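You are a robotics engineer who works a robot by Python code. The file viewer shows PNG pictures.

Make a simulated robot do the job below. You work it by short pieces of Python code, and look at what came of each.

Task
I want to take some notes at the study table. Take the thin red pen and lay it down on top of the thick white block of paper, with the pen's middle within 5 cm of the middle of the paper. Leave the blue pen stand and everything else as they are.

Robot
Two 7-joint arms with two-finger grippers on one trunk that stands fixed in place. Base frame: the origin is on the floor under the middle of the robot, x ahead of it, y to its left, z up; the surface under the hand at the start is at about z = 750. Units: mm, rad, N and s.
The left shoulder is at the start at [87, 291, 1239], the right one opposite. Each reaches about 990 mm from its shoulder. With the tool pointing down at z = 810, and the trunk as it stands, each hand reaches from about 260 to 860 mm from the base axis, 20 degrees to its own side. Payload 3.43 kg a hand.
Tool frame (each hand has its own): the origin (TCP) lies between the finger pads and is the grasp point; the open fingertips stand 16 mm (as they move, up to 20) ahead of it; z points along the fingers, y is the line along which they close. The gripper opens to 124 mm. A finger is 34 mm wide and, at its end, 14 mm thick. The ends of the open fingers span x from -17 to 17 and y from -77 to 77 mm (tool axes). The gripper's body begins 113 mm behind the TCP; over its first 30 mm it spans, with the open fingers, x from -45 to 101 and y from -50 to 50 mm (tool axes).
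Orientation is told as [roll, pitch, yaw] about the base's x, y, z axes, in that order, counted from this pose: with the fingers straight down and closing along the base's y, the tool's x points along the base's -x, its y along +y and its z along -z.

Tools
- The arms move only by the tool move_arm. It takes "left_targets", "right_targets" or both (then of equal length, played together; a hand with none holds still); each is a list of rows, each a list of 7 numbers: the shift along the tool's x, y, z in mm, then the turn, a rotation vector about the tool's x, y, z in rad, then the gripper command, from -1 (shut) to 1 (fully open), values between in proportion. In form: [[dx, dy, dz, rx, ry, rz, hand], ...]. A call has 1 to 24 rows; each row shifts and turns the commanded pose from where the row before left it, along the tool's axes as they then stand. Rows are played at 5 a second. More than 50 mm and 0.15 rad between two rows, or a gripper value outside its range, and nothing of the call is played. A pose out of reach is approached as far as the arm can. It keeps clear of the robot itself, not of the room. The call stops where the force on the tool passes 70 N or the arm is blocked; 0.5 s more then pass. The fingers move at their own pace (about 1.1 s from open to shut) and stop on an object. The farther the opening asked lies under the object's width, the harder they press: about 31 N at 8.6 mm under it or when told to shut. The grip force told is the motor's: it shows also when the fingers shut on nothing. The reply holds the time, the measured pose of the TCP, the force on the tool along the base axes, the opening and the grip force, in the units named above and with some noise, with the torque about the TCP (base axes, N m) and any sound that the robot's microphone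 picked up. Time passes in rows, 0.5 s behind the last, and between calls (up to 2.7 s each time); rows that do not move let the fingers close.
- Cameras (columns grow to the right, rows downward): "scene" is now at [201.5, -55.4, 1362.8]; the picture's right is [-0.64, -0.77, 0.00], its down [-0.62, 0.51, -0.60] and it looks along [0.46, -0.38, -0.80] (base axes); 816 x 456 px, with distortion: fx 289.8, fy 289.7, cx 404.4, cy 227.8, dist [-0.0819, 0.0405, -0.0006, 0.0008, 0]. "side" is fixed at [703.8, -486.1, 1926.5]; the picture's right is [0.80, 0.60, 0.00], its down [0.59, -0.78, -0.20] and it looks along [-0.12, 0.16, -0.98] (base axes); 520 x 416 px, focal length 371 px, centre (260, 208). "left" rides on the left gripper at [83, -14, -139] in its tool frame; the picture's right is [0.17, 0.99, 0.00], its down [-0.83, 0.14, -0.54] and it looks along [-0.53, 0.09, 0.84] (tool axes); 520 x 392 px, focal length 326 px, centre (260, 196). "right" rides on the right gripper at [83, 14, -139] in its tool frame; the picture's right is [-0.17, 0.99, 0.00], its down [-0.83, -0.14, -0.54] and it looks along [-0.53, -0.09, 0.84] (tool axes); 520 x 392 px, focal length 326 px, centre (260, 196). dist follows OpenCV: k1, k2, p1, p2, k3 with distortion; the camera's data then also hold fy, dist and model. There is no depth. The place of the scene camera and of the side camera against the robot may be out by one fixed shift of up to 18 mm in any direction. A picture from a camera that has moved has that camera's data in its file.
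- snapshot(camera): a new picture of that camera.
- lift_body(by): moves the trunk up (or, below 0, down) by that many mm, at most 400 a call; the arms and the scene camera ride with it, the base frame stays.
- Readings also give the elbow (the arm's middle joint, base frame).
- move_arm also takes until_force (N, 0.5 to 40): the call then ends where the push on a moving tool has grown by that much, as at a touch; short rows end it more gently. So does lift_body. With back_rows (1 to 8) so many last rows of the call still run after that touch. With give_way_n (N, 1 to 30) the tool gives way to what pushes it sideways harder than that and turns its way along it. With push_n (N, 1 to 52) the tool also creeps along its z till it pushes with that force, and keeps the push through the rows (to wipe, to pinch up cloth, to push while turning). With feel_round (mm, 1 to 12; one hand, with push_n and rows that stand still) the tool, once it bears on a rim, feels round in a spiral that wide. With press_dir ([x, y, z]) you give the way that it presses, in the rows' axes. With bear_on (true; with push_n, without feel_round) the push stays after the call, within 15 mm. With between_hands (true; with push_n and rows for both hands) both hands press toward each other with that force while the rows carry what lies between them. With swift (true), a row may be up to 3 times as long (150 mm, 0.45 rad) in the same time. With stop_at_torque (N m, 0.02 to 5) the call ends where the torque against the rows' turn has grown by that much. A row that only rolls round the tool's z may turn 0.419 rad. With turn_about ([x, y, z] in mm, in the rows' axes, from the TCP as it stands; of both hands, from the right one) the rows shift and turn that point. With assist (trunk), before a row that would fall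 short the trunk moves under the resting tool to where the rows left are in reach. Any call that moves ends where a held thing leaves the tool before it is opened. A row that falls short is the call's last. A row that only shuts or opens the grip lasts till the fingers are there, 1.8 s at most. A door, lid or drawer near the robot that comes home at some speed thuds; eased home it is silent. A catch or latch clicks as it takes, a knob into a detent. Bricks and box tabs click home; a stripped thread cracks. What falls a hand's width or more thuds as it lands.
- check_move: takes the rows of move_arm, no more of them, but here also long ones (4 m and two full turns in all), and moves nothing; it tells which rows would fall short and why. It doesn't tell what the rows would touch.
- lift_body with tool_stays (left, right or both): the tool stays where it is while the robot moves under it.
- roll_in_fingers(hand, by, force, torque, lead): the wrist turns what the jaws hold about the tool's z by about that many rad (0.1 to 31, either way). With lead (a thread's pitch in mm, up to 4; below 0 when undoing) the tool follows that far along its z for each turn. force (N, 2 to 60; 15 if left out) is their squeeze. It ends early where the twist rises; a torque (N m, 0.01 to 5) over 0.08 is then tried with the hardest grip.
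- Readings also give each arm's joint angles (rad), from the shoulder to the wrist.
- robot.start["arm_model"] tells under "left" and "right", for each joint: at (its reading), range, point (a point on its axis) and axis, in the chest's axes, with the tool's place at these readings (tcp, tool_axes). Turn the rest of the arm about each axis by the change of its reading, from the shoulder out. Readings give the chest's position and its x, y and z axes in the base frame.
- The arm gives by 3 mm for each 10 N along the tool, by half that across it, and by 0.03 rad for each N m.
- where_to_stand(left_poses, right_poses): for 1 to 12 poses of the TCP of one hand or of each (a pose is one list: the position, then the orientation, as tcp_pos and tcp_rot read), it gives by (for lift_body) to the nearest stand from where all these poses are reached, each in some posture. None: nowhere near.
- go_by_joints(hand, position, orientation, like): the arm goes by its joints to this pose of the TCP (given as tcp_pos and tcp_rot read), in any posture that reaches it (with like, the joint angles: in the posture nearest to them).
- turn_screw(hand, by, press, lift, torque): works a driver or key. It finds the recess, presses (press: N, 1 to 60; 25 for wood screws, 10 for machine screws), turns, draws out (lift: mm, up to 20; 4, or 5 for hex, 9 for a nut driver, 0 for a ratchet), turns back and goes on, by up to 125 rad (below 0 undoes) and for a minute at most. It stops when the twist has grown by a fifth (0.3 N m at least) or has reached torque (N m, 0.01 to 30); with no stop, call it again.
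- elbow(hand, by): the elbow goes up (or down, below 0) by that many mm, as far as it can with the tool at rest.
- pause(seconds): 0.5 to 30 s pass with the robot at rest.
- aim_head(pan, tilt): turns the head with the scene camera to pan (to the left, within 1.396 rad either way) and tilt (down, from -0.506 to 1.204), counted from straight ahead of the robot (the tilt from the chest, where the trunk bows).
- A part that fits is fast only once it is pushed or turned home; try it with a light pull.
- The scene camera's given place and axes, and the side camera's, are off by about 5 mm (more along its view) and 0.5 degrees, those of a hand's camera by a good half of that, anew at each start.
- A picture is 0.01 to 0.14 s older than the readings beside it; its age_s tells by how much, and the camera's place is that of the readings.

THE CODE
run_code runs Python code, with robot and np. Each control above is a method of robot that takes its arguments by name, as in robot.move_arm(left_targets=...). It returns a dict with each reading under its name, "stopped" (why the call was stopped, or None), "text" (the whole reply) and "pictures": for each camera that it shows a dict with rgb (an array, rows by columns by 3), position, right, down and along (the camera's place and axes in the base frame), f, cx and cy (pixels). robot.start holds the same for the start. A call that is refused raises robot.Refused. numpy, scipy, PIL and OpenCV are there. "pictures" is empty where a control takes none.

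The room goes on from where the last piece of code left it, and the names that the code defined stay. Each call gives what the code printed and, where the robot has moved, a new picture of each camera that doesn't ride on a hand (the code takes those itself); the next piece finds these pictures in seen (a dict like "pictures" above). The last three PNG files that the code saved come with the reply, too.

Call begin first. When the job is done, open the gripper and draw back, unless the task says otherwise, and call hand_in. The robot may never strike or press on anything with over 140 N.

Request:
begin()

```text
The code runs in /workdir/runs/start0.
t: 0.0
left_tcp_pos: [427.9, -66.9, 1196.3]
left_tcp_rot: [-0.002, -0.005, 0.005]
left_contact_force: [0.2, 0.6, 0.3]
left_wrist_torque: [0.01, 0.0, 0.01]
left_grip_width: 124.0
left_grasp_force: 0.1
left_joint angles: [2.873, -0.105, -1.593, 1.555, -1.459, 0.75, -3.011]
left_elbow: [361.5, 219.9, 1499.2]
right_tcp_pos: [449.8, -477.6, 1117.5]
right_tcp_rot: [-0.001, -0.001, -0.001]
right_contact_force: [0.4, 0.1, -0.5]
right_wrist_torque: [-0.04, -0.01, 0.01]
right_grip_width: 123.9
right_grasp_force: 0.1
right_joint angles: [0.276, 2.255, 0.393, 2.033, -1.281, 0.599, 2.354]
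right_elbow: [181.2, -580.4, 1475.7]
trunk travel left (down, up): [-395.0, 196.0]
chest position: [69.9, 0.2, 1250.1]
chest axes: [[0.8559, -0.0002, -0.5171], [0.0002, 1.0, 0.0], [0.5171, -0.0001, 0.8559]]
head pan, tilt: [-0.689, 0.927]
at 0 s; pictures: scene, side
```

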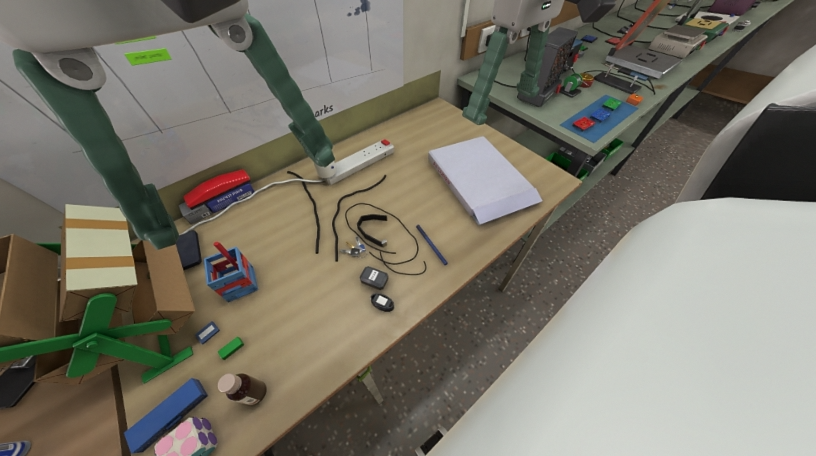

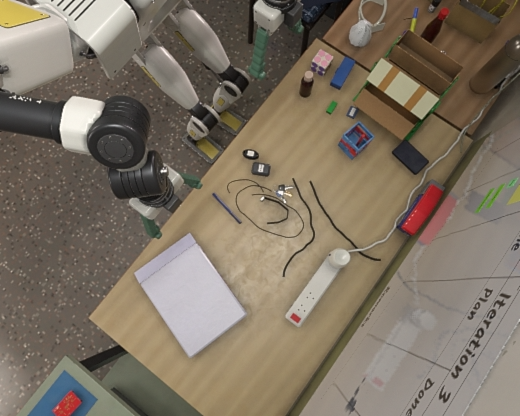

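```python
from PIL import Image
import cv2
print(robot.start.keys())
print(robot.start['arm_model'])
P=robot.start['pictures']
for k,v in P.items():
    print(k,{a:(b if a!='rgb' else b.shape) for a,b in v.items()})
def crop(img,box,s,name):
    im=Image.fromarray(img).crop(box)
    im=im.resize((int(im.width*s),int(im.height*s)),Image.BICUBIC); im.save(name)
crop(P['scene']['rgb'],(170,210,300,330),7,'a.png')
crop(P['side']['rgb'],(310,90,410,190),8,'b.png')
r=robot.snapshot(camera='left')
print(r['text'])
Image.fromarray(r['pictures']['left']['rgb']).resize((1040,784),Image.BICUBIC).save('c.png')
```

```text
dict_keys(['stopped', 'text', 't', 'left_tcp_pos', 'left_tcp_rot', 'left_contact_force', 'left_wrist_torque', 'left_grip_width', 'left_grasp_force', 'left_joint angles', 'left_elbow', 'right_tcp_pos', 'right_tcp_rot', 'right_contact_force', 'right_wrist_torque', 'right_grip_width', 'right_grasp_force', 'right_joint angles', 'right_elbow', 'trunk travel left (down, up)', 'chest position', 'chest axes', 'head pan, tilt', 'pictures', 'arm_model'])
{'left': {'at': [2.87264, -0.10489, -1.59261, 1.55561, -1.45997, 0.75014, -3.00999], 'range': [[-1.15192, 2.96706], [-0.40143, 2.56563], [-2.56563, 2.56563], [0.03491, 2.51327], [-1.46608, 1.46608], [-2.00713, 2.00713], [-3.00197, 3.00197]], 'point': [[20.0, 216.0, 0.0], [20.0, 291.0, 0.0], [50.5, 278.9, 110.7], [121.4, 218.7, 365.5], [129.2, -57.9, 371.0], [206.1, -65.0, 349.1], [234.7, -65.2, 302.2]], 'axis': [[0.0, -1.0, 0.0], [-0.9641, 0.0, 0.2657], [-0.2642, 0.1048, -0.9588], [0.9644, 0.0217, -0.2634], [-0.2643, 0.0898, -0.9603], [0.1094, 0.992, 0.0626], [-0.5208, 0.0036, 0.8537]], 'slides': [False, False, False, False, False, False, False], 'tcp': [333.7, -65.9, 140.0], 'tool_axes': [[-0.8537, -0.0053, -0.5208], [-0.0026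, 1.0, -0.0058], [0.5208, -0.0036, -0.8537]]}, 'right': {'at': [0.27576, 2.25566, 0.39218, 2.03331, -1.28142, 0.59935, 2.35427], 'range': [[-1.15192, 2.96706], [-0.40143, 2.56563], [-2.56563, 2.56563], [0.03491, 2.51327], [-1.46608, 1.46608], [-2.00713, 2.00713], [-3.00197, 3.00197]], 'point': [[20.0, -216.1, 0.0], [20.0, -291.0, 0.0], [0.1, -380.4, 70.3], [-20.3, -581.2, 251.5], [206.4, -445.5, 334.0], [268.0, -477.6, 293.8], [296.5, -477.6, 246.7]], 'axis': [[0.0, -1.0, 0.0], [-0.9622, 0.0, -0.2723], [-0.1722, -0.7745, 0.6087], [-0.5626, 0.5846, 0.5846], [0.2066, -0.5853, 0.7841], [0.6067, 0.7053, 0.3666], [0.5172, -0.0001, -0.8558]], 'slides': [False, False, False, False, False, False, False], 'tcp': [394.7, -477.7, 84.1], 'tool_axes': [[-0.8558, 0.0005, -0.5172], [0.0005, 1.0, 0.0002], [0.5172, -0.0001, -0.8558]]}}
scene {'position': array([ 201.5,  -55.4, 1362.8]), 'right': array([-0.6366, -0.7712,  0.    ]), 'down': array([-0.6166,  0.5091, -0.6005]), 'along': array([ 0.4631, -0.3823, -0.7996]), 'f': 289.8, 'cx': 404.4, 'cy': 227.8, 'fy': 289.7, 'dist': array([-0.0819,  0.0405, -0.0006,  0.0008,  0.    ]), 'model': 'radial', 'age_s': 0.031, 'rgb': (456, 816, 3)}
right {'position': array([ 367.4, -465. , 1256.2]), 'right': array([ 1.647e-01,  9.864e-01, -2.000e-04]), 'down': array([ 0.8306, -0.1386,  0.5394]), 'along': array([ 0.532 , -0.089 , -0.8421]), 'f': 325.9, 'cx': 260.0, 'cy': 196.0, 'age_s': 0.043, 'rgb': (392, 520, 3)}
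left {'position': array([ 342.7,  -80.7, 1335.7]), 'right': array([-0.1705,  0.9853, -0.0052]), 'down': array([0.8275, 0.146 , 0.5423]), 'along': array([ 0.535 ,  0.0882, -0.8402]), 'f': 325.9, 'cx': 260.0, 'cy': 196.0, 'age_s': 0.044, 'rgb': (392, 520, 3)}
side {'position': array([ 703.8, -486.1, 1926.5]), 'right': array([0.7968, 0.6042, 0.    ]), 'down': array([ 0.5921, -0.7808, -0.1996]), 'along': array([-0.1206,  0.159 , -0.9799]), 'f': 371.3, 'cx': 260.0, 'cy': 208.0, 'age_s': 0.092, 'rgb': (416, 520, 3)}
taken
at 0 s; pictures: a.png, b.png, c.png
```

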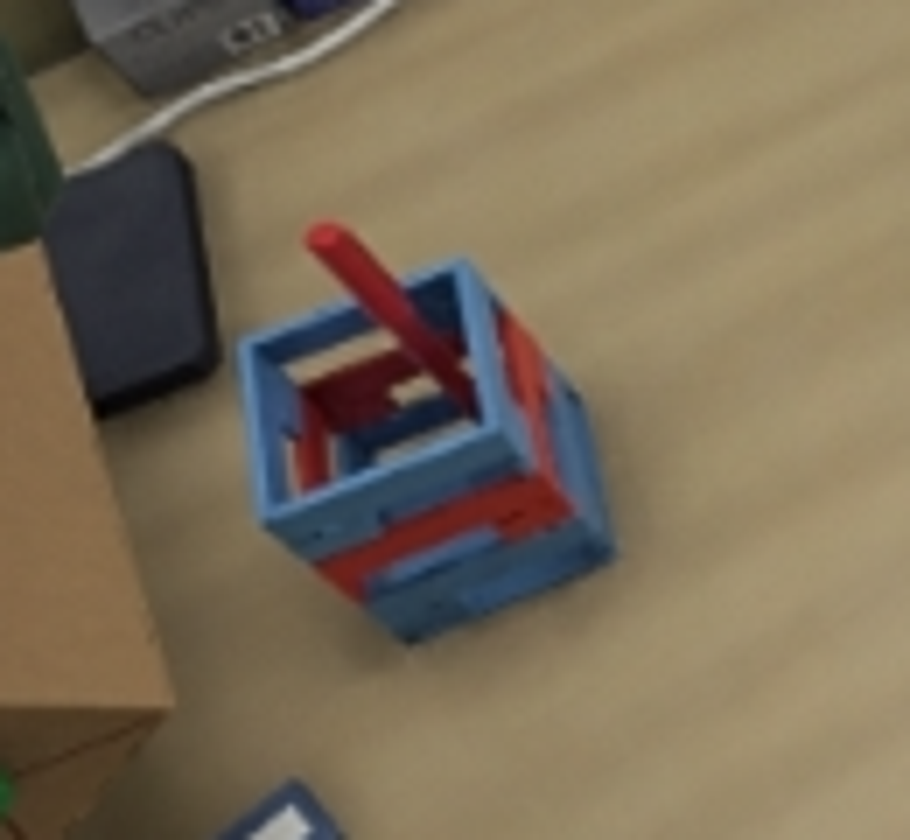

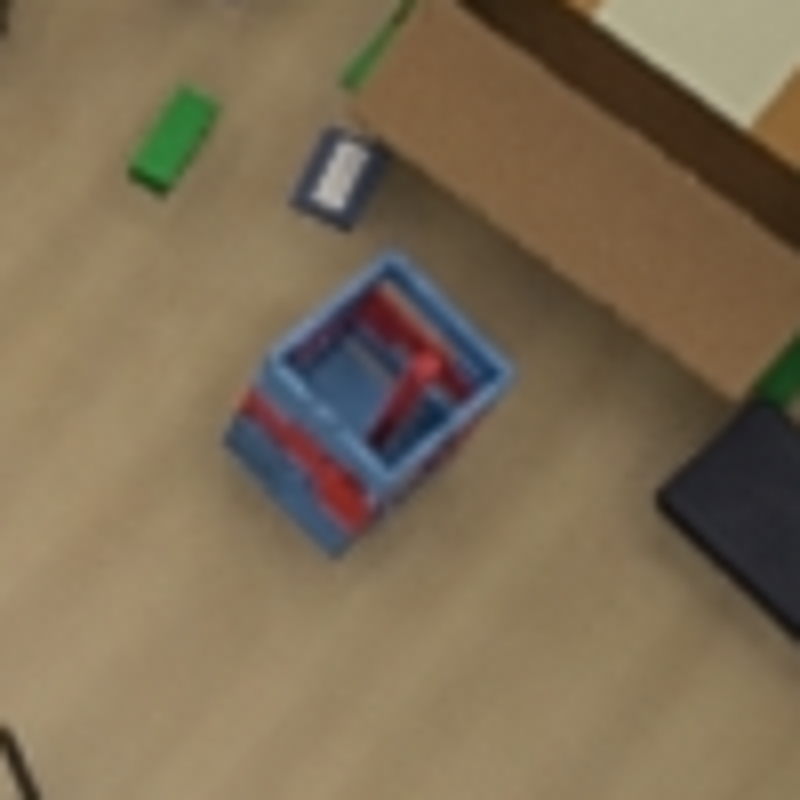

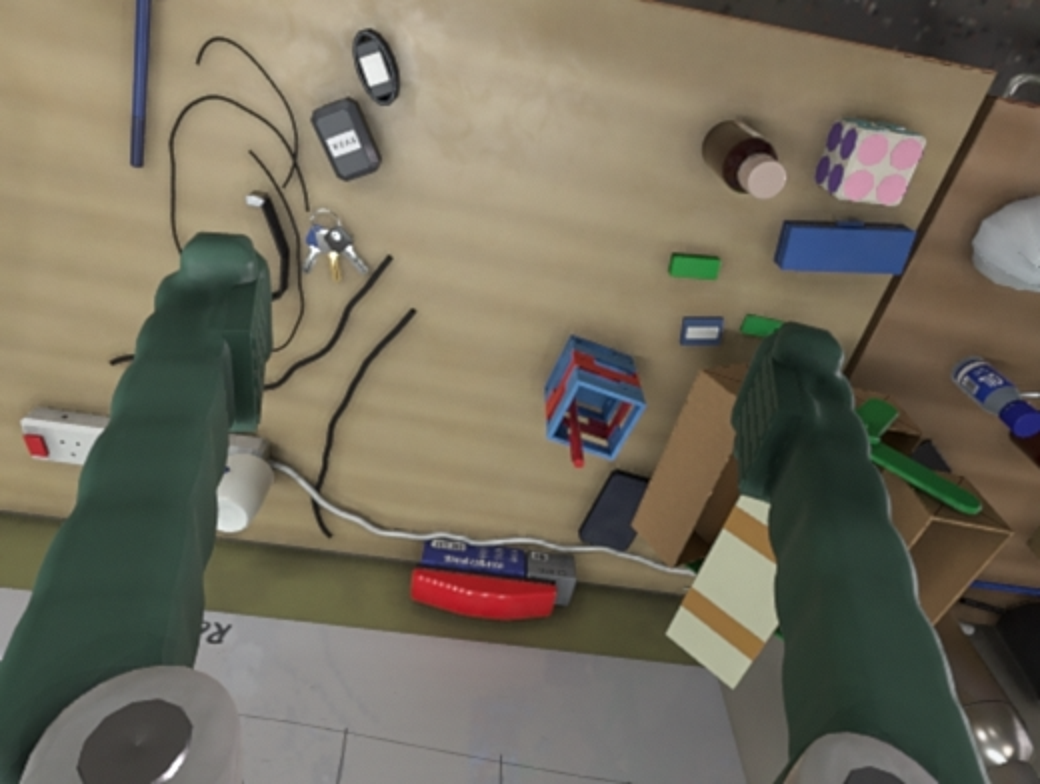

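```python
from scipy.spatial.transform import Rotation as Rot
def ray(c,u,v):
    if 'dist' in c and c.get('dist') is not None:
        K=np.array([[c['f'],0,c['cx']],[0,c.get('fy',c['f']),c['cy']],[0,0,1]])
        x,y=cv2.undistortPoints(np.array([[[u,v]]],float),K,np.array(c['dist'],float))[0,0]
    else:
        x=(u-c['cx'])/c['f'];y=(v-c['cy'])/c['f']
    d=np.array(c['along'])+x*np.array(c['right'])+y*np.array(c['down'])
    return np.array(c['position'],float),d/np.linalg.norm(d)
def onz(c,u,v,z):
    o,d=ray(c,u,v); return o+d*(z-o[2])/d[2]
def tri(obs):
    A=np.zeros((3,3));b=np.zeros(3);rs=[]
    for c,u,v in obs:
        o,d=ray(c,u,v);M=np.eye(3)-np.outer(d,d);A+=M;b+=M@o;rs.append((o,M))
    p=np.linalg.solve(A,b)
    return p,[round(float(np.linalg.norm(M@(p-o))),1) for o,M in rs]
def proj(c,p):
    q=np.array(p,float)-c['position'];x=q@c['right']/(q@c['along']);y=q@c['down']/(q@c['along'])
    if 'dist' in c and c.get('dist') is not None:
        k1,k2,p1,p2,k3=c['dist'];r2=x*x+y*y;s=1+k1*r2+k2*r2*r2
        x,y=x*s+2*p1*x*y+p2*(r2+2*x*x),y*s+p1*(r2+2*y*y)+2*p2*x*y
    return np.array([c['cx']+c['f']*x,c['cy']+c.get('fy',c['f'])*y])
np.set_printoptions(precision=1,suppress=True)
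S,D,L=P['scene'],P['side'],r['pictures']['left']
def sc(x,y): return (S,170+x/7-.5,210+y/7-.5)
def sd(x,y): return (D,310+x/8-.5,90+y/8-.5)
def lf(x,y): return (L,x/2-.5,y/2-.5)
print('pen top',tri([sc(325,237),sd(427,365),lf(578,462)]))
print('rim far-left',tri([sc(240,340),sd(516,371),lf(613,461)]))
print('rim far-right',tri([sc(466,260),sd(385,495),lf(546,433)]))
print('rim near-right',tri([sc(502,430),sd(266,358),lf(573,375)]))
print('rim near-left',tri([sc(266,525),sd(393,250),lf(645,403)]))
crop(L['rgb'],(250,150,350,250),8,'a.png')
crop(P['scene']['rgb'],(410,120,570,240),6,'b.png')
crop(P['side']['rgb'],(115,215,265,365),6,'c.png')
```

```text
pen top (array([685.3,  34. , 894.6]), [3.3, 5.5, 7.6])
rim far-left (array([713.6,  77.3, 847.1]), [3.5, 5.1, 6.9])
rim far-right (array([701.1,  10.1, 839.3]), [4.1, 3.9, 7.7])
rim near-right (array([632. ,  23.3, 843.5]), [3.9, 7.1, 10.2])
rim near-left (array([647.3,  91.4, 843.2]), [3.0, 5.8, 7.5])
at 0 s; pictures: a.png, b.png, c.png
```

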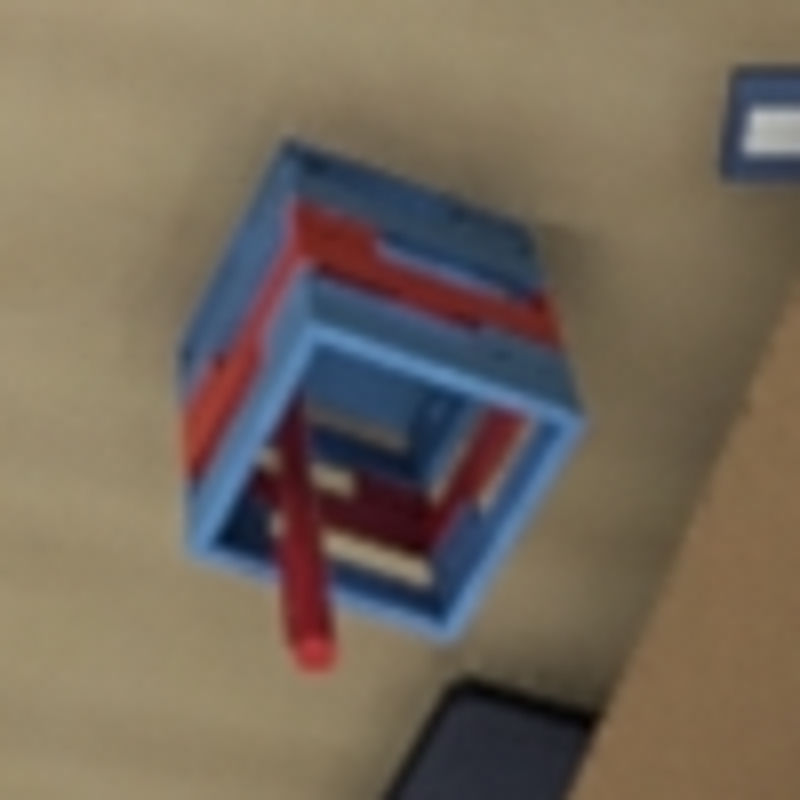

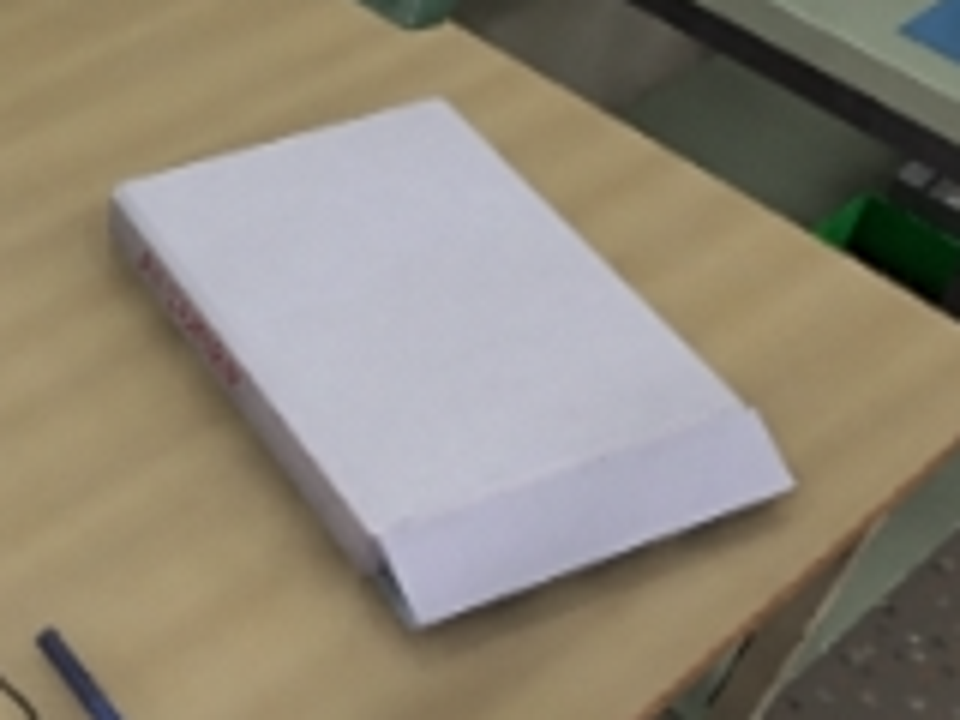

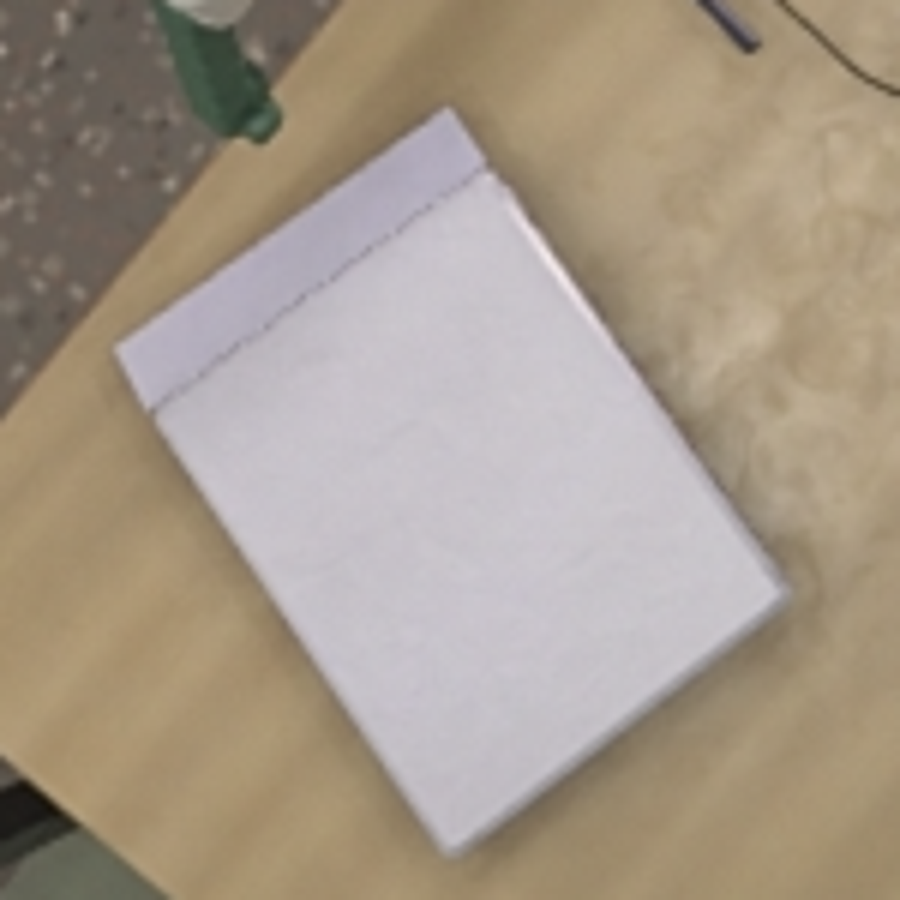

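```python
def sc2(x,y): return (S,410+x/6-.5,120+y/6-.5)
def sd2(x,y): return (D,115+x/6-.5,215+y/6-.5)
for n,a,b in [('far left',(115,190),(785,595)),('far right',(441,97),(452,852)),('near right',(755,408),(152,410)),('near left',(380,535),(488,168)),('flap left',(418,628),(448,107)),('flap right',(796,485),(114,348))]:
    print(n,tri([sc2(*a),sd2(*b)]))
r=robot.snapshot(camera='right');Rr=r['pictures']['right']
Image.fromarray(Rr['rgb']).resize((1040,784),Image.BICUBIC).save('a.png')
Image.fromarray(S['rgb']).resize((1632,912),Image.BICUBIC).save('b.png')
Image.fromarray(D['rgb']).resize((1300,1040),Image.BICUBIC).save('c.png')
```

```text
far left (array([ 721.5, -582.6,  783.2]), [0.7, 0.7])
far right (array([ 665.6, -775. ,  786.1]), [1.6, 1.6])
near right (array([ 411.6, -704.5,  786.4]), [2.9, 2.9])
near left (array([ 470.3, -507.8,  787. ]), [1.9, 1.9])
flap left (array([ 430.9, -495.3,  770.1]), [0.8, 0.8])
flap right (array([ 373.5, -694.5,  772.1]), [1.3, 1.3])
at 0 s; pictures: a.png, b.png, c.png
```

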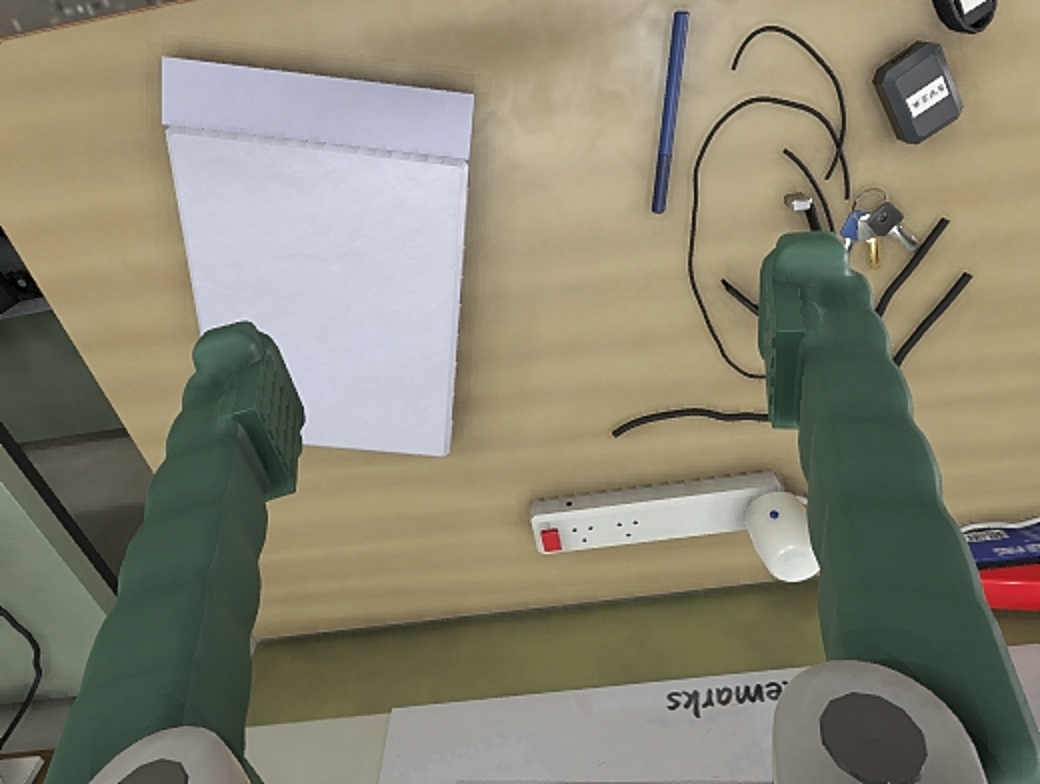

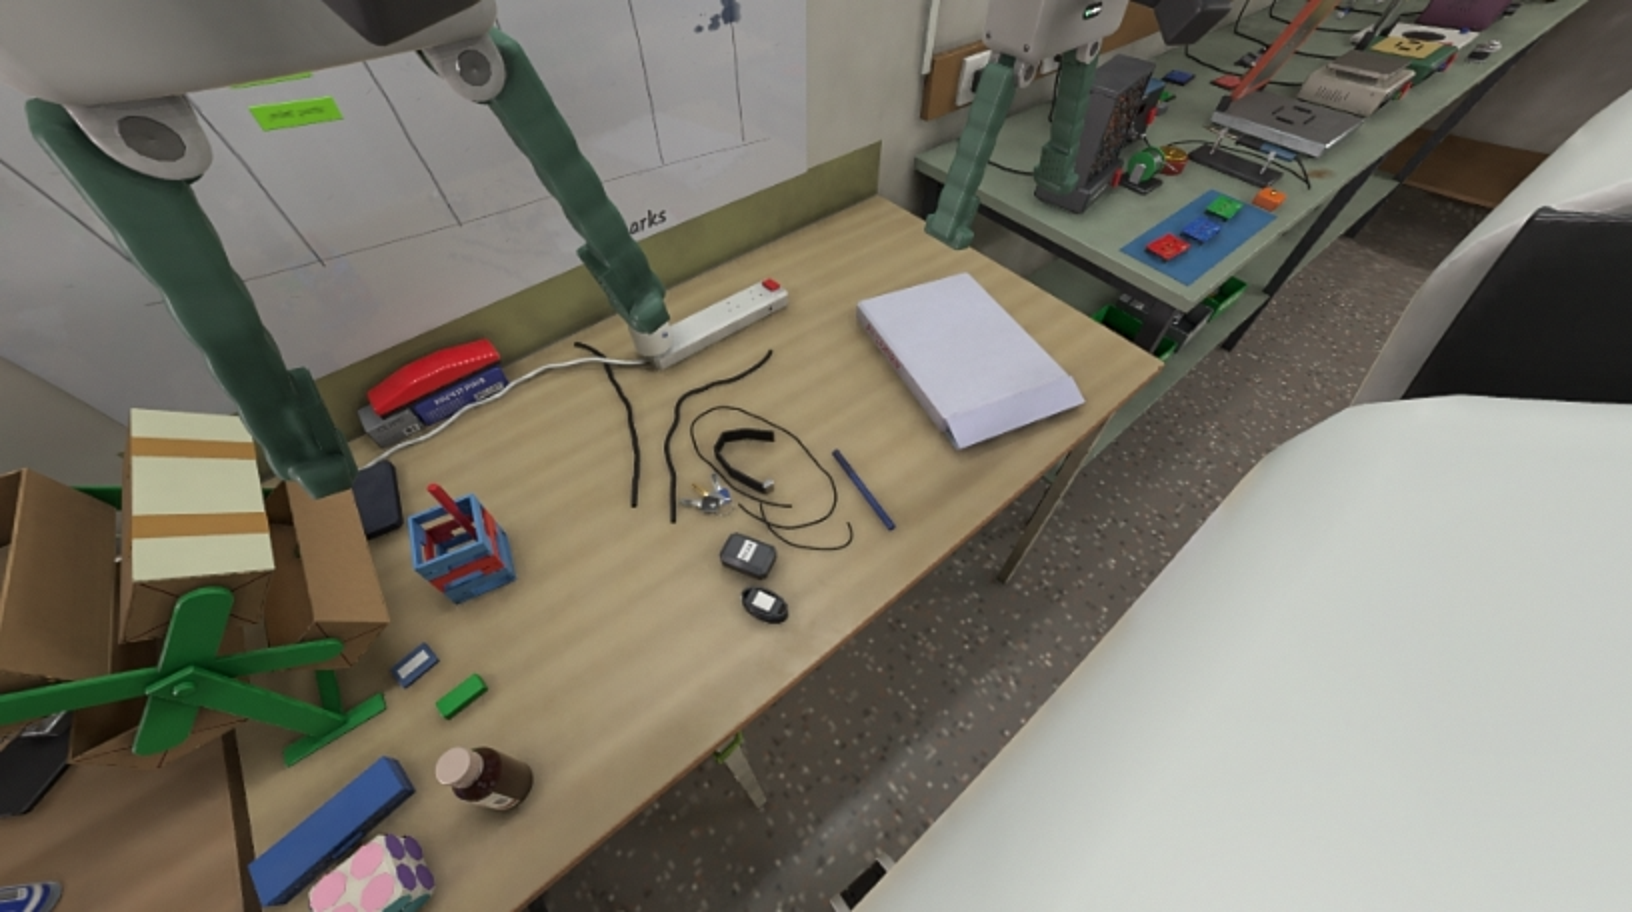

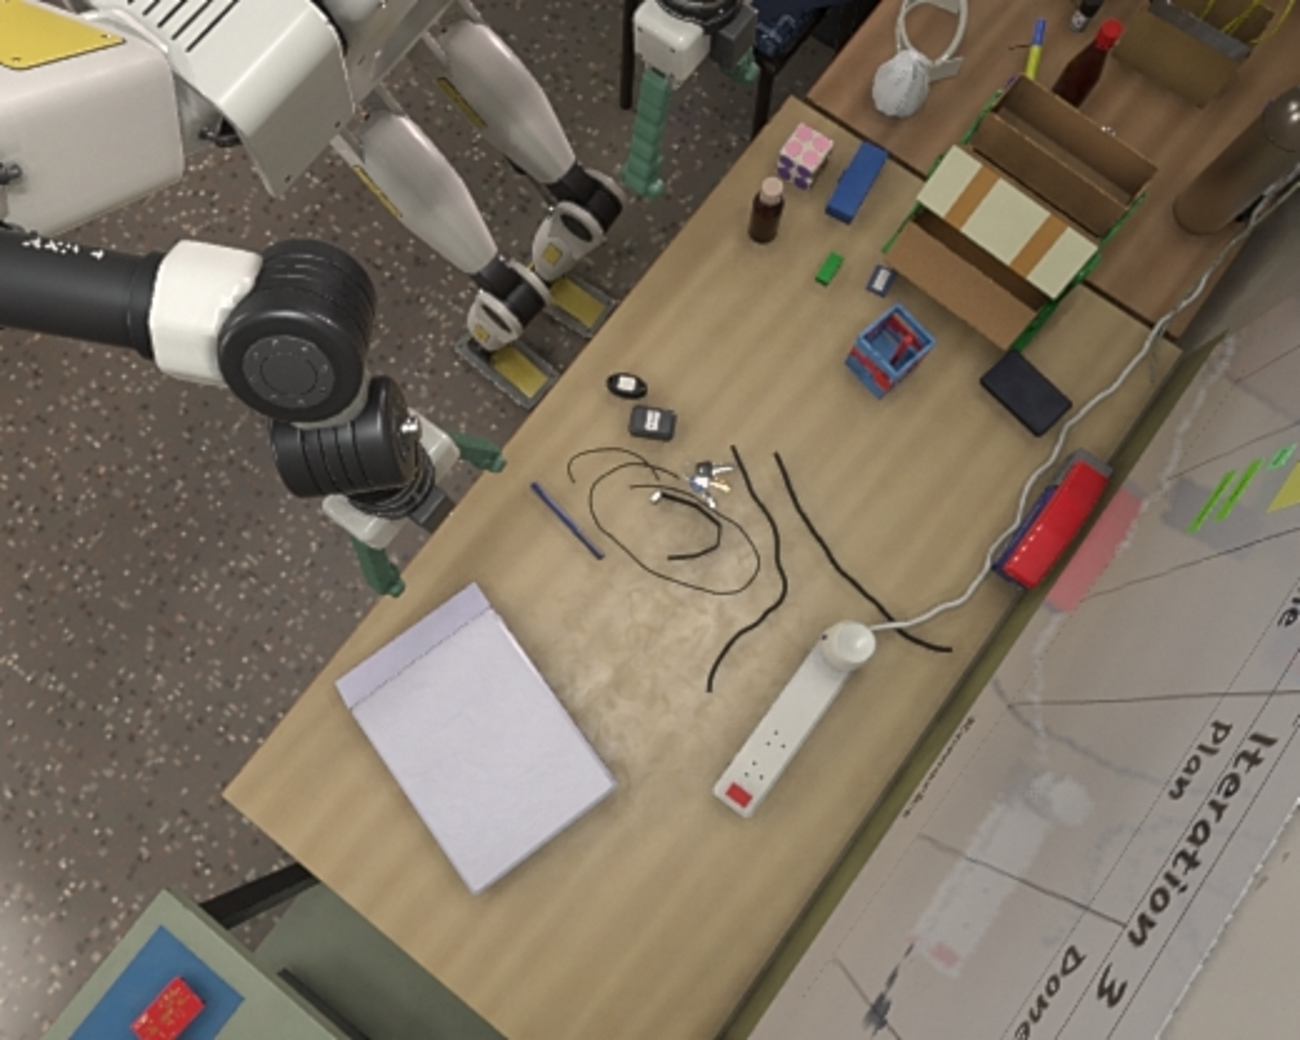

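```python
R0=np.diag([-1.,1,-1])
def rpy2R(e): return Rot.from_euler('xyz',e).as_matrix()@R0
def R2rpy(R): return Rot.from_matrix(R@R0.T).as_euler('xyz')
last=robot.pause(seconds=0.5)
def pose(h,s=None):
    s=s or last
    return np.array(s[h+'_tcp_pos'],float),rpy2R(s[h+'_tcp_rot'])
def rows_to(p0,R0_,p1,R1,g,step=35,astep=0.12,n=None):
    rv=Rot.from_matrix(R0_.T@R1).as_rotvec()
    if n is None: n=max(1,int(np.ceil(max(np.linalg.norm(p1-p0)/step,np.linalg.norm(rv)/astep))))
    rows=[];R=R0_.copy();dR=Rot.from_rotvec(rv/n).as_matrix()
    for i in range(n):
        d=R.T@((p1-p0)/n); rows.append([*map(float,d),*map(float,rv/n),float(g)]); R=R@dR
    return rows
def toolR(az,el,up=True):
    # fingers point to azimuth az, el below the horizontal; camera on top if up
    az,el=np.radians([az,el])
    z=np.array([np.cos(az)*np.cos(el),np.sin(az)*np.cos(el),-np.sin(el)])
    x=np.array([np.cos(az)*np.sin(el),np.sin(az)*np.sin(el),np.cos(el)])*(1 if up else -1)
    return np.stack([x,np.cross(z,x),z],1)
def chk(h,p,R,g=1):
    p0,Ra=pose(h)
    rr=rows_to(p0,Ra,np.array(p,float),R,g,n=12)
    return robot.check_move(**{h+'_targets':rr})['text']
np.set_printoptions(precision=3,suppress=True)
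for az in (10,30,50,70):
  for el in (10,25,40):
    R=toolR(az,el)
    w=robot.where_to_stand(right_poses=[[680,34,880,*map(float,R2rpy(R))],[680,34,1000,*map(float,R2rpy(R))]])
    print(az,el,w['text'][:200])
for az in (-90,-45,-15,30,70):
    R=toolR(az,90);p=np.array([565,-642,810])+55*R[:,0]
    w=robot.where_to_stand(right_poses=[[*map(float,p),*map(float,R2rpy(R))]])
    print('place',az,w['text'][:200])
print(chk('left',[428,200,1196],pose('left')[1]))
```

```text
10 10 by: 0.0
10 25 by: 0.0
10 40 by: 0.0
30 10 by: 0.0
30 25 by: 0.0
30 40 by: 0.0
50 10 by: 0.0
50 25 by: 0.0
50 40 by: 0.0
70 10 by: -100.0
70 25 by: 0.0
70 40 by: 0.0
place -90 by: -200.0
place -45 by: -300.0
place -15 by: -300.0
place 30 by: -200.0
place 70 by: -100.0
left hand would fall short: row 9, 10, 11, 12 (row 9: joint 1, 7 at its end (1 is at the shoulder); short by 22.0 mm and 0.0 rad; the last pose is in reach with the trunk moved by 150.0 mm; with assist the robot looks for a place from which the rows are in reach)
at 1 s; pictures: scene, side
```

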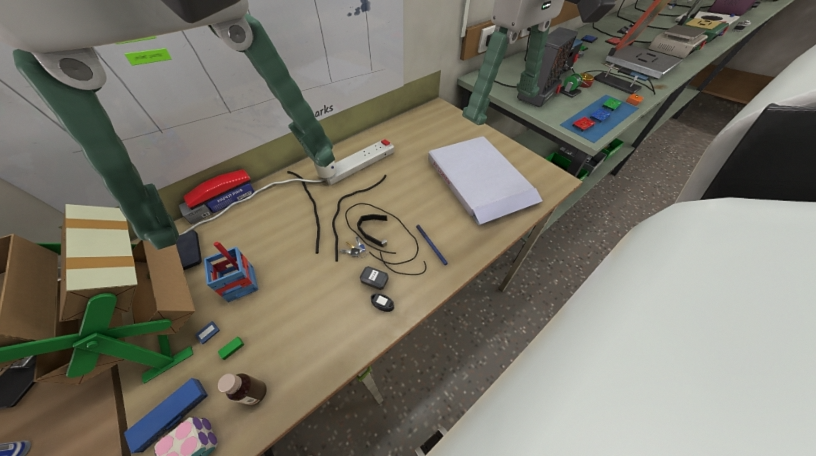

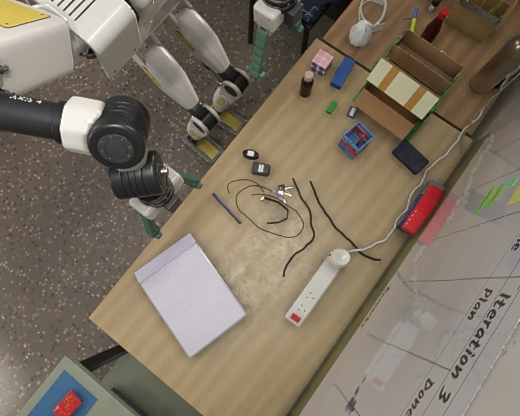

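```python
for el in (55,65,75):
  out=[]
  for az in (-70,-45,-15,15,45):
    R=toolR(az,el);h=np.array([np.cos(np.radians(az)),np.sin(np.radians(az)),0]);p=np.array([560,-640,805])+55*h
    w=robot.where_to_stand(right_poses=[[*map(float,p),*map(float,R2rpy(R))]])
    out.append((az,w['text'][:20]))
  print(el,out)
for p,yaw in (([428,200,1150],0),([428,200,1196],0.5),([428,200,1196],-0.5),([400,300,1150],0.5),([400,300,1150],-0.5)):
    print(p,yaw,chk('left',p,rpy2R([0,0,yaw])))
for az,el in ((30,25),(50,25),(10,25)):
    R=toolR(az,el);p=np.array([683,34,890])-140*R[:,2]
    print(az,el,p,chk('right',p,R))
```

```text
55 [(-70, 'by: 0.0'), (-45, 'by: 0.0'), (-15, 'by: 0.0'), (15, 'by: 0.0'), (45, 'by: -100.0')]
65 [(-70, 'by: 0.0'), (-45, 'by: 0.0'), (-15, 'by: 0.0'), (15, 'by: 0.0'), (45, 'by: -100.0')]
75 [(-70, 'by: -100.0'), (-45, 'by: -100.0'), (-15, 'by: -100.0'), (15, 'by: -100.0'), (45, 'by: -100.0')]
[428, 200, 1150] 0 left hand would fall short: row 11, 12 (row 11: joint 1, 7 at its end (1 is at the shoulder); short by 22.0 mm and 0.0 rad; the last pose is in reach with the trunk moved by 100.0 mm; with assist the robot looks for a place from which the rows are in reach)
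[428, 200, 1196] 0.5 left hand would fall short: row 12 (row 12: joint 1, 5 at its end (1 is at the shoulder); short by 11.0 mm and 0.017 rad; the last pose is in reach with the trunk moved by 50.0 mm; with assist the robot looks for a place from which the rows are in reach)
[428, 200, 1196] -0.5 left hand would fall short: row 3, 4, 5, 6, 7, 8, 9, 10, 11, 12 (row 3: joint 1, 7 at its end (1 is at the shoulder); short by 21.0 mm and 0.052 rad; the last pose is in reach with the trunk moved by 50.0 mm; with assist the robot looks for a place from which the rows are in reach)
[400, 300, 1150] 0.5 left hand would fall short: row 11, 12 (row 11: joint 1, 5 at its end (1 is at the shoulder); short by 7.0 mm and 0.017 rad; another posture of the arm reaches the last pose; with assist the robot looks for a place from which the rows are in reach)
[400, 300, 1150] -0.5 left hand would fall short: row 4, 5, 6, 7, 8, 9, 10, 11, 12 (row 4: joint 1, 7 at its end (1 is at the shoulder); short by 31.0 mm and 0.052 rad; another posture of the arm reaches the last pose; with assist the robot looks for a place from which the rows are in reach)
30 25 [573.116 -29.442 949.167] right hand would fall short: row 3, 4, 5, 6, 7, 8, 9, 10, 11, 12 (row 3: joint 5, 7 at its end (1 is at the shoulder); short by 8.0 mm and 0.035 rad; another posture of the arm reaches the last pose; with assist the robot looks for a place from which the rows are in reach)
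50 25 [601.441 -63.198 949.167] right hand would fall short: row 4, 5, 6, 7, 8, 9, 10, 11, 12 (row 4: joint 7 at its end (1 is at the shoulder); short by 24.0 mm and 0.122 rad; another posture of the arm reaches the last pose; with assist the robot looks for a place from which the rows are in reach)
10 25 [558.045  11.967 949.167] right hand would fall short: row 3, 4, 5, 6, 7, 8, 9, 10, 11, 12 (row 3: joint 7 at its end (1 is at the shoulder); short by 31.0 mm and 0.175 rad; another posture of the arm reaches the last pose; with assist the robot looks for a place from which the rows are in reach)
at 1 s; pictures: scene, side
```

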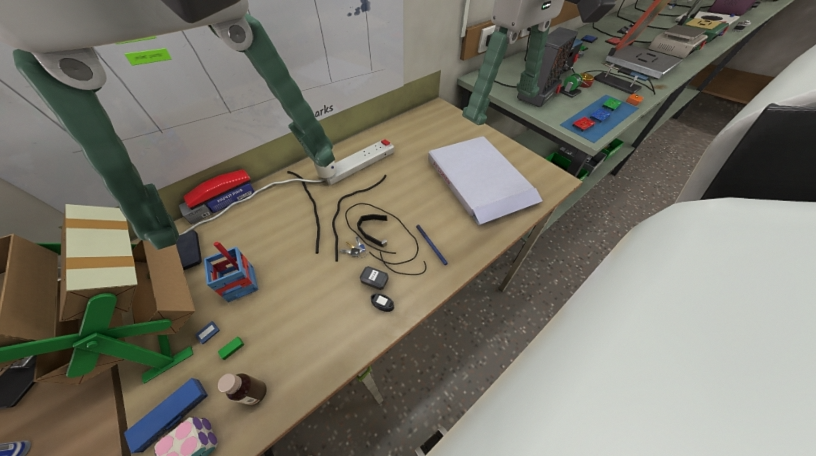

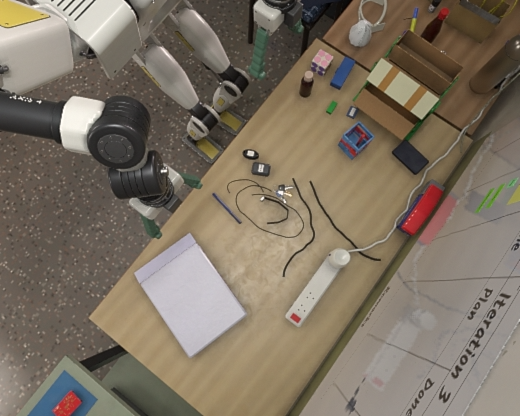

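```python
cmd={h:pose(h) for h in ('left','right')}
grip={'left':1.0,'right':1.0}
def brief(s,h):
    print(h,'t',s['t'],'stop',s['stopped'],'pos',s[h+'_tcp_pos'],'rot',s[h+'_tcp_rot'],'F',s[h+'_contact_force'],'w',s[h+'_grip_width'],'gf',s[h+'_grasp_force'],'q',s[h+'_joint angles'],'elbow',s[h+'_elbow'])
def go(h,p,R=None,g=None,step=30,astep=0.11,check=True,**kw):
    global last
    p0,Ra=cmd[h]; p=np.array(p,float)
    if R is None: R=Ra
    if g is None: g=grip[h]
    rr=rows_to(p0,Ra,p,R,g,step,astep)
    for i in range(0,len(rr),24):
        part=rr[i:i+24]
        if check:
            t=robot.check_move(**{h+'_targets':part})['text']
            if 'fall short' in t:
                print('NOT MOVED',t); 
                if i: cmd[h]=pose(h)
                return False
        last=robot.move_arm(**{h+'_targets':part},**kw); grip[h]=g
        if last['stopped']:
            print(last['text']); cmd[h]=pose(h); return False
    cmd[h]=(p,R); brief(last,h)
    for ln in last['text'].split('\n'):
        if 'sound' in ln or 'short' in ln or 'heard' in ln: print(ln)
    return True
def chkpath(h,wps):
    p0,Ra=cmd[h];rr=[];n=24//len(wps)
    for p,R in wps:
        p=np.array(p,float);rr+=rows_to(p0,Ra,p,R,1,n=n);p0,Ra=p,R
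    return robot.check_move(**{h+'_targets':rr})['text']
go('left',[420,165,1180],rpy2R([0,0,0.45]))
R1=rpy2R([0,0,np.radians(100)])
R2=toolR(30,60)
R3=toolR(30,25)
p3=np.array([683,34,890])-140*R3[:,2]
print(chkpath('right',[([480,-400,1080],R1),([540,-250,1040],R2),(p3,R3)]))
```

```text
left t 2.6 stop None pos [418.1, 168.9, 1179.6] rot [-0.004, 0.005, 0.455] F [0.5, 0.2, 1.0] w 124.0 gf 0.1 q [2.962, 0.501, -1.74, 2.129, -1.365, 0.759, -2.611] elbow [323.0, 447.8, 1500.0]
right hand would fall short: row 24 (row 24: joint 1, 2 at its end (1 is at the shoulder); short by 7.0 mm and 0.017 rad; another posture of the arm reaches the last pose; with assist the robot looks for a place from which the rows are in reach)
at 3 s; pictures: scene, side
```

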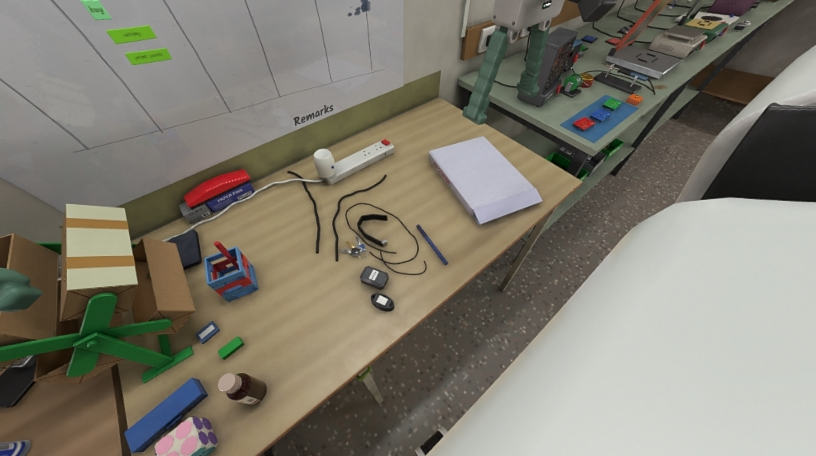

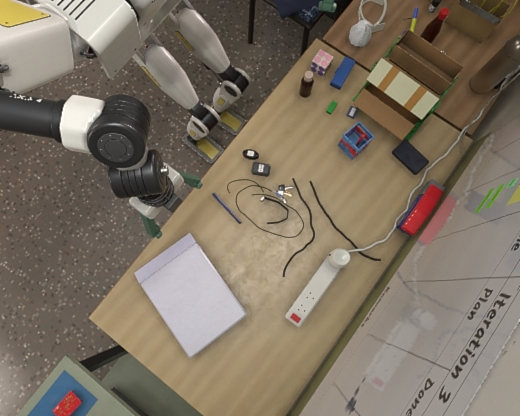

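```python
from scipy.optimize import least_squares
AM=robot.start['arm_model']
def fk(h,q,s=None,dz=0):
    s=s or last
    m=AM[h];T=np.eye(4);pts=[]
    for i in range(7):
        a=np.array(m['axis'][i]);a=a/np.linalg.norm(a);p=np.array(m['point'][i])
        pts.append(T[:3,:3]@p+T[:3,3])
        Ri=Rot.from_rotvec(a*(q[i]-m['at'][i])).as_matrix();Ti=np.eye(4);Ti[:3,:3]=Ri;Ti[:3,3]=p-Ri@p;T=T@Ti
    C=np.array(s['chest axes']).T;c=np.array(s['chest position'])+[0,0,dz]
    return c+C@(T[:3,:3]@np.array(m['tcp'])+T[:3,3]),C@T[:3,:3]@np.array(m['tool_axes']).T,np.array([c+C@x for x in pts])
print(fk('left',last['left_joint angles'])[:2],pose('left'))
print(fk('right',last['right_joint angles']))
def ik(h,p,R,q0,w=0.5,dz=0):
    lo,hi=np.array(AM[h]['range']).T
    def f(q):
        a,b,_=fk(h,q,dz=dz)
        return np.r_[a-p,200*Rot.from_matrix(R.T@b).as_rotvec(),w*(q-q0)]
    o=least_squares(f,np.clip(q0,lo+.03,hi-.03),bounds=(lo+.02,hi-.02))
    return o.x,np.linalg.norm(o.fun[:6])
rng=np.random.default_rng(0)
lo,hi=np.array(AM['right']['range']).T
Rg=toolR(30,20);pg=np.array([680,34,880.])
for k in range(14):
    q,e=ik('right',pg,Rg,rng.uniform(lo,hi),w=0.1)
    if e<2: print(q,round(float(np.min(np.minimum(q-lo,hi-q))),2),fk('right',q)[2][3])
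```

```text
(array([ 420.291,  169.285, 1178.793]), array([[-0.899, -0.439, -0.003],
       [-0.439,  0.899, -0.007],
       [ 0.006, -0.005, -1.   ]])) (array([ 418.1,  168.9, 1179.6]), array([[-0.898, -0.439, -0.003],
       [-0.439,  0.898, -0.006],
       [ 0.005, -0.004, -1.   ]]))
(array([ 451.469, -477.111, 1117.699]), array([[-1.   ,  0.001,  0.002],
       [ 0.001,  1.   , -0.   ],
       [-0.002, -0.   , -1.   ]]), array([[  87.216, -215.406, 1238.482],
       [  87.216, -290.306, 1238.527],
       [ 106.385, -379.713, 1309.025],
       [ 182.269, -580.52 , 1474.835],
       [ 419.095, -444.788, 1428.899],
       [ 451.128, -476.959, 1362.714],
       [ 451.241, -476.971, 1307.66 ]]))
[ 0.776  0.026 -0.601  1.753  0.006 -0.714 -2.982] 0.02 [ 201.592 -282.426  869.798]
[ 0.641 -0.242 -0.311  1.751 -0.136 -0.726  2.982] 0.02 [ 153.854 -188.788  871.976]
[ 1.185  0.355 -1.219  1.748  0.246 -0.755 -2.422] 0.58 [ 318.07  -396.098  947.637]
[ 0.776  0.026 -0.601  1.753  0.006 -0.714 -2.982] 0.02 [ 201.592 -282.427  869.798]
[ 0.918  0.191 -0.836  1.752  0.11  -0.721 -2.751] 0.25 [ 247.073 -340.063  890.57 ]
[ 1.466  0.411 -1.594  1.744  0.348 -0.803 -2.125] 0.77 [ 378.253 -414.639 1017.301]
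[ 1.674  0.391 -1.866  1.741  0.405 -0.848 -1.903] 0.7 [ 415.607 -408.801 1073.538]
[ 0.629 -0.278 -0.276  1.751 -0.153 -0.729  2.942] 0.06 [ 149.493 -176.624  874.791]
at 3 s; pictures: none, as the robot has not moved
```

```python
qg=np.array([1.466,0.411,-1.594,1.744,0.348,-0.803,-2.125])
Rv=toolR(30,25);pv=np.array([545,-130,1040.])
qv,e=ik('right',pv,Rv,qg);print(qv,e)
qc=np.array(last['right_joint angles'])
for t in np.linspace(0,1,11):
    a,b,pts=fk('right',qc+(qv-qc)*t);print(round(t,1),a.round(),b[:,2],pts[3].round(),pts[5].round())
for az,el in ((-15,70),(-30,70),(0,70),(-15,80)):
    R=toolR(az,el);h=np.array([np.cos(np.radians(az)),np.sin(np.radians(az)),0]);p=np.array([560,-640,805])+55*h
    for dz in (0,-100):
        q,e=ik('right',p,R,qg,dz=dz);print(az,el,dz,q,round(e,1),fk('right',q,dz=dz)[2][3].round())
```

```text
[ 2.376  0.87  -2.22   2.493 -0.018 -0.972 -1.336] 10.78680686379293
0.0 [ 451. -477. 1118.] [ 0.002 -0.    -1.   ] [ 182. -581. 1475.] [ 451. -477. 1363.]
0.1 [ 456. -519. 1089.] [ 0.162  0.052 -0.985] [ 130. -617. 1440.] [ 416. -532. 1330.]
0.2 [ 467. -530. 1052.] [ 0.311  0.121 -0.943] [  96. -645. 1391.] [ 390. -559. 1283.]
0.3 [ 489. -509. 1016.] [ 0.444  0.2   -0.873] [  83. -664. 1334.] [ 380. -558. 1230.]
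0.4 [ 518. -460.  991.] [ 0.554  0.284 -0.783] [  92. -674. 1278.] [ 383. -530. 1182.]
0.5 [ 548. -392.  982.] [ 0.635  0.364 -0.682] [ 121. -675. 1232.] [ 393. -481. 1149.]
0.6 [ 570. -315.  988.] [ 0.686  0.435 -0.584] [ 166. -667. 1202.] [ 402. -421. 1131.]
0.7 [ 579. -240. 1003.] [ 0.712  0.489 -0.504] [ 218. -651. 1193.] [ 405. -360. 1127.]
0.8 [ 575. -178. 1019.] [ 0.725  0.52  -0.452] [ 271. -628. 1205.] [ 397. -305. 1130.]
0.9 [ 564. -139. 1030.] [ 0.74   0.517 -0.43 ] [ 318. -600. 1239.] [ 382. -265. 1136.]
1.0 [ 554. -128. 1037.] [ 0.772  0.47  -0.427] [ 351. -568. 1289.] [ 365. -244. 1141.]
-15 70 0 [ 1.73   1.22  -1.438  1.339 -0.986 -0.191 -1.252] 0.0 [ 239. -641. 1182.]
-15 70 -100 [ 1.924  1.268 -1.394  1.417 -1.231 -0.187 -1.205] 0.0 [ 231. -648. 1117.]
-30 70 0 [ 1.71   1.202 -1.396  1.335 -1.046 -0.29  -0.994] 0.0 [ 244. -638. 1178.]
-30 70 -100 [ 1.165  0.278  0.74   1.551 -0.471 -1.879 -2.982] 0.0 [ 319. -417.  856.]
0 70 0 [ 1.758  1.228 -1.483  1.328 -0.951 -0.081 -1.507] 0.0 [ 238. -642. 1186.]
0 70 -100 [ 1.935  1.277 -1.414  1.405 -1.2   -0.087 -1.471] 0.0 [ 228. -649. 1118.]
-15 80 0 [ 1.817  1.078 -1.456  1.078 -1.204 -0.094 -1.335] 0.0 [ 289. -614. 1181.]
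-15 80 -100 [ 2.022  1.121 -1.458  1.15  -1.412 -0.097 -1.293] 0.0 [ 283. -623. 1124.]
at 3 s; pictures: none, as the robot has not moved
```

```python
Rv=toolR(35,35);pv=np.array([590,-110,1010.])
qv,e=ik('right',pv,Rv,qg);print(qv,e)
for t in np.linspace(0,1,6):
    a,b,pts=fk('right',qc+(qv-qc)*t);print(round(t,1),a.round(),b[:,2],pts[3].round(),pts[5].round())
if e<1:
    last=robot.go_by_joints(hand='right',position=pv.tolist(),orientation=R2rpy(Rv).tolist(),like=qv.tolist())
    print(last['text']);cmd['right']=(pv,Rv)
    V1=robot.snapshot(camera='right')['pictures']['right']
    Image.fromarray(V1['rgb']).resize((1040,784),Image.BICUBIC).save('a.png')
```

```text
[ 2.077  0.833 -1.648  2.313 -0.711 -0.739 -1.058] 0.00782250194881586
0.0 [ 451. -477. 1118.] [ 0.002 -0.    -1.   ] [ 182. -581. 1475.] [ 451. -477. 1363.]
0.2 [ 455. -539. 1060.] [ 0.238  0.09  -0.967] [ 105. -645. 1390.] [ 396. -561. 1297.]
0.4 [ 493. -500.  988.] [ 0.419  0.21  -0.883] [ 100. -674. 1280.] [ 390. -552. 1205.]
0.6 [ 554. -379.  957.] [ 0.54   0.337 -0.771] [ 166. -666. 1194.] [ 422. -462. 1146.]
0.8 [ 592. -229.  975.] [ 0.611  0.434 -0.662] [ 272. -623. 1173.] [ 442. -335. 1138.]
1.0 [ 590. -110. 1010.] [ 0.671  0.47  -0.574] [ 370. -553. 1226.] [ 426. -225. 1150.]
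t: 8.6
left_tcp_pos: [420.2, 168.0, 1178.1]
left_tcp_rot: [0.0, 0.005, 0.452]
left_contact_force: [-0.3, 0.8, 0.0]
left_wrist_torque: [0.0, -0.01, -0.02]
left_grip_width: 124.0
left_grasp_force: 0.2
left_joint angles: [2.95, 0.496, -1.745, 2.131, -1.361, 0.75, -2.608]
left_elbow: [327.3, 443.2, 1502.8]
right_tcp_pos: [588.6, -109.6, 1010.6]
right_tcp_rot: [-0.005, 0.958, -2.535]
right_contact_force: [0.7, -0.3, 0.3]
right_wrist_torque: [0.01, 0.01, -0.01]
right_grip_width: 123.9
right_grasp_force: 0.1
right_joint angles: [2.007, 0.833, -1.574, 2.306, -0.745, -0.745, -1.077]
right_elbow: [366.8, -552.9, 1212.9]
trunk travel left (down, up): [-395.0, 196.0]
chest position: [68.3, -0.1, 1252.5]
chest axes: [[0.8577, 0.0, -0.5142], [0.0, 1.0, 0.0], [0.5142, 0.0, 0.8577]]
head pan, tilt: [-0.689, 0.927]
at 9 s; pictures: scene, side, a.png
```

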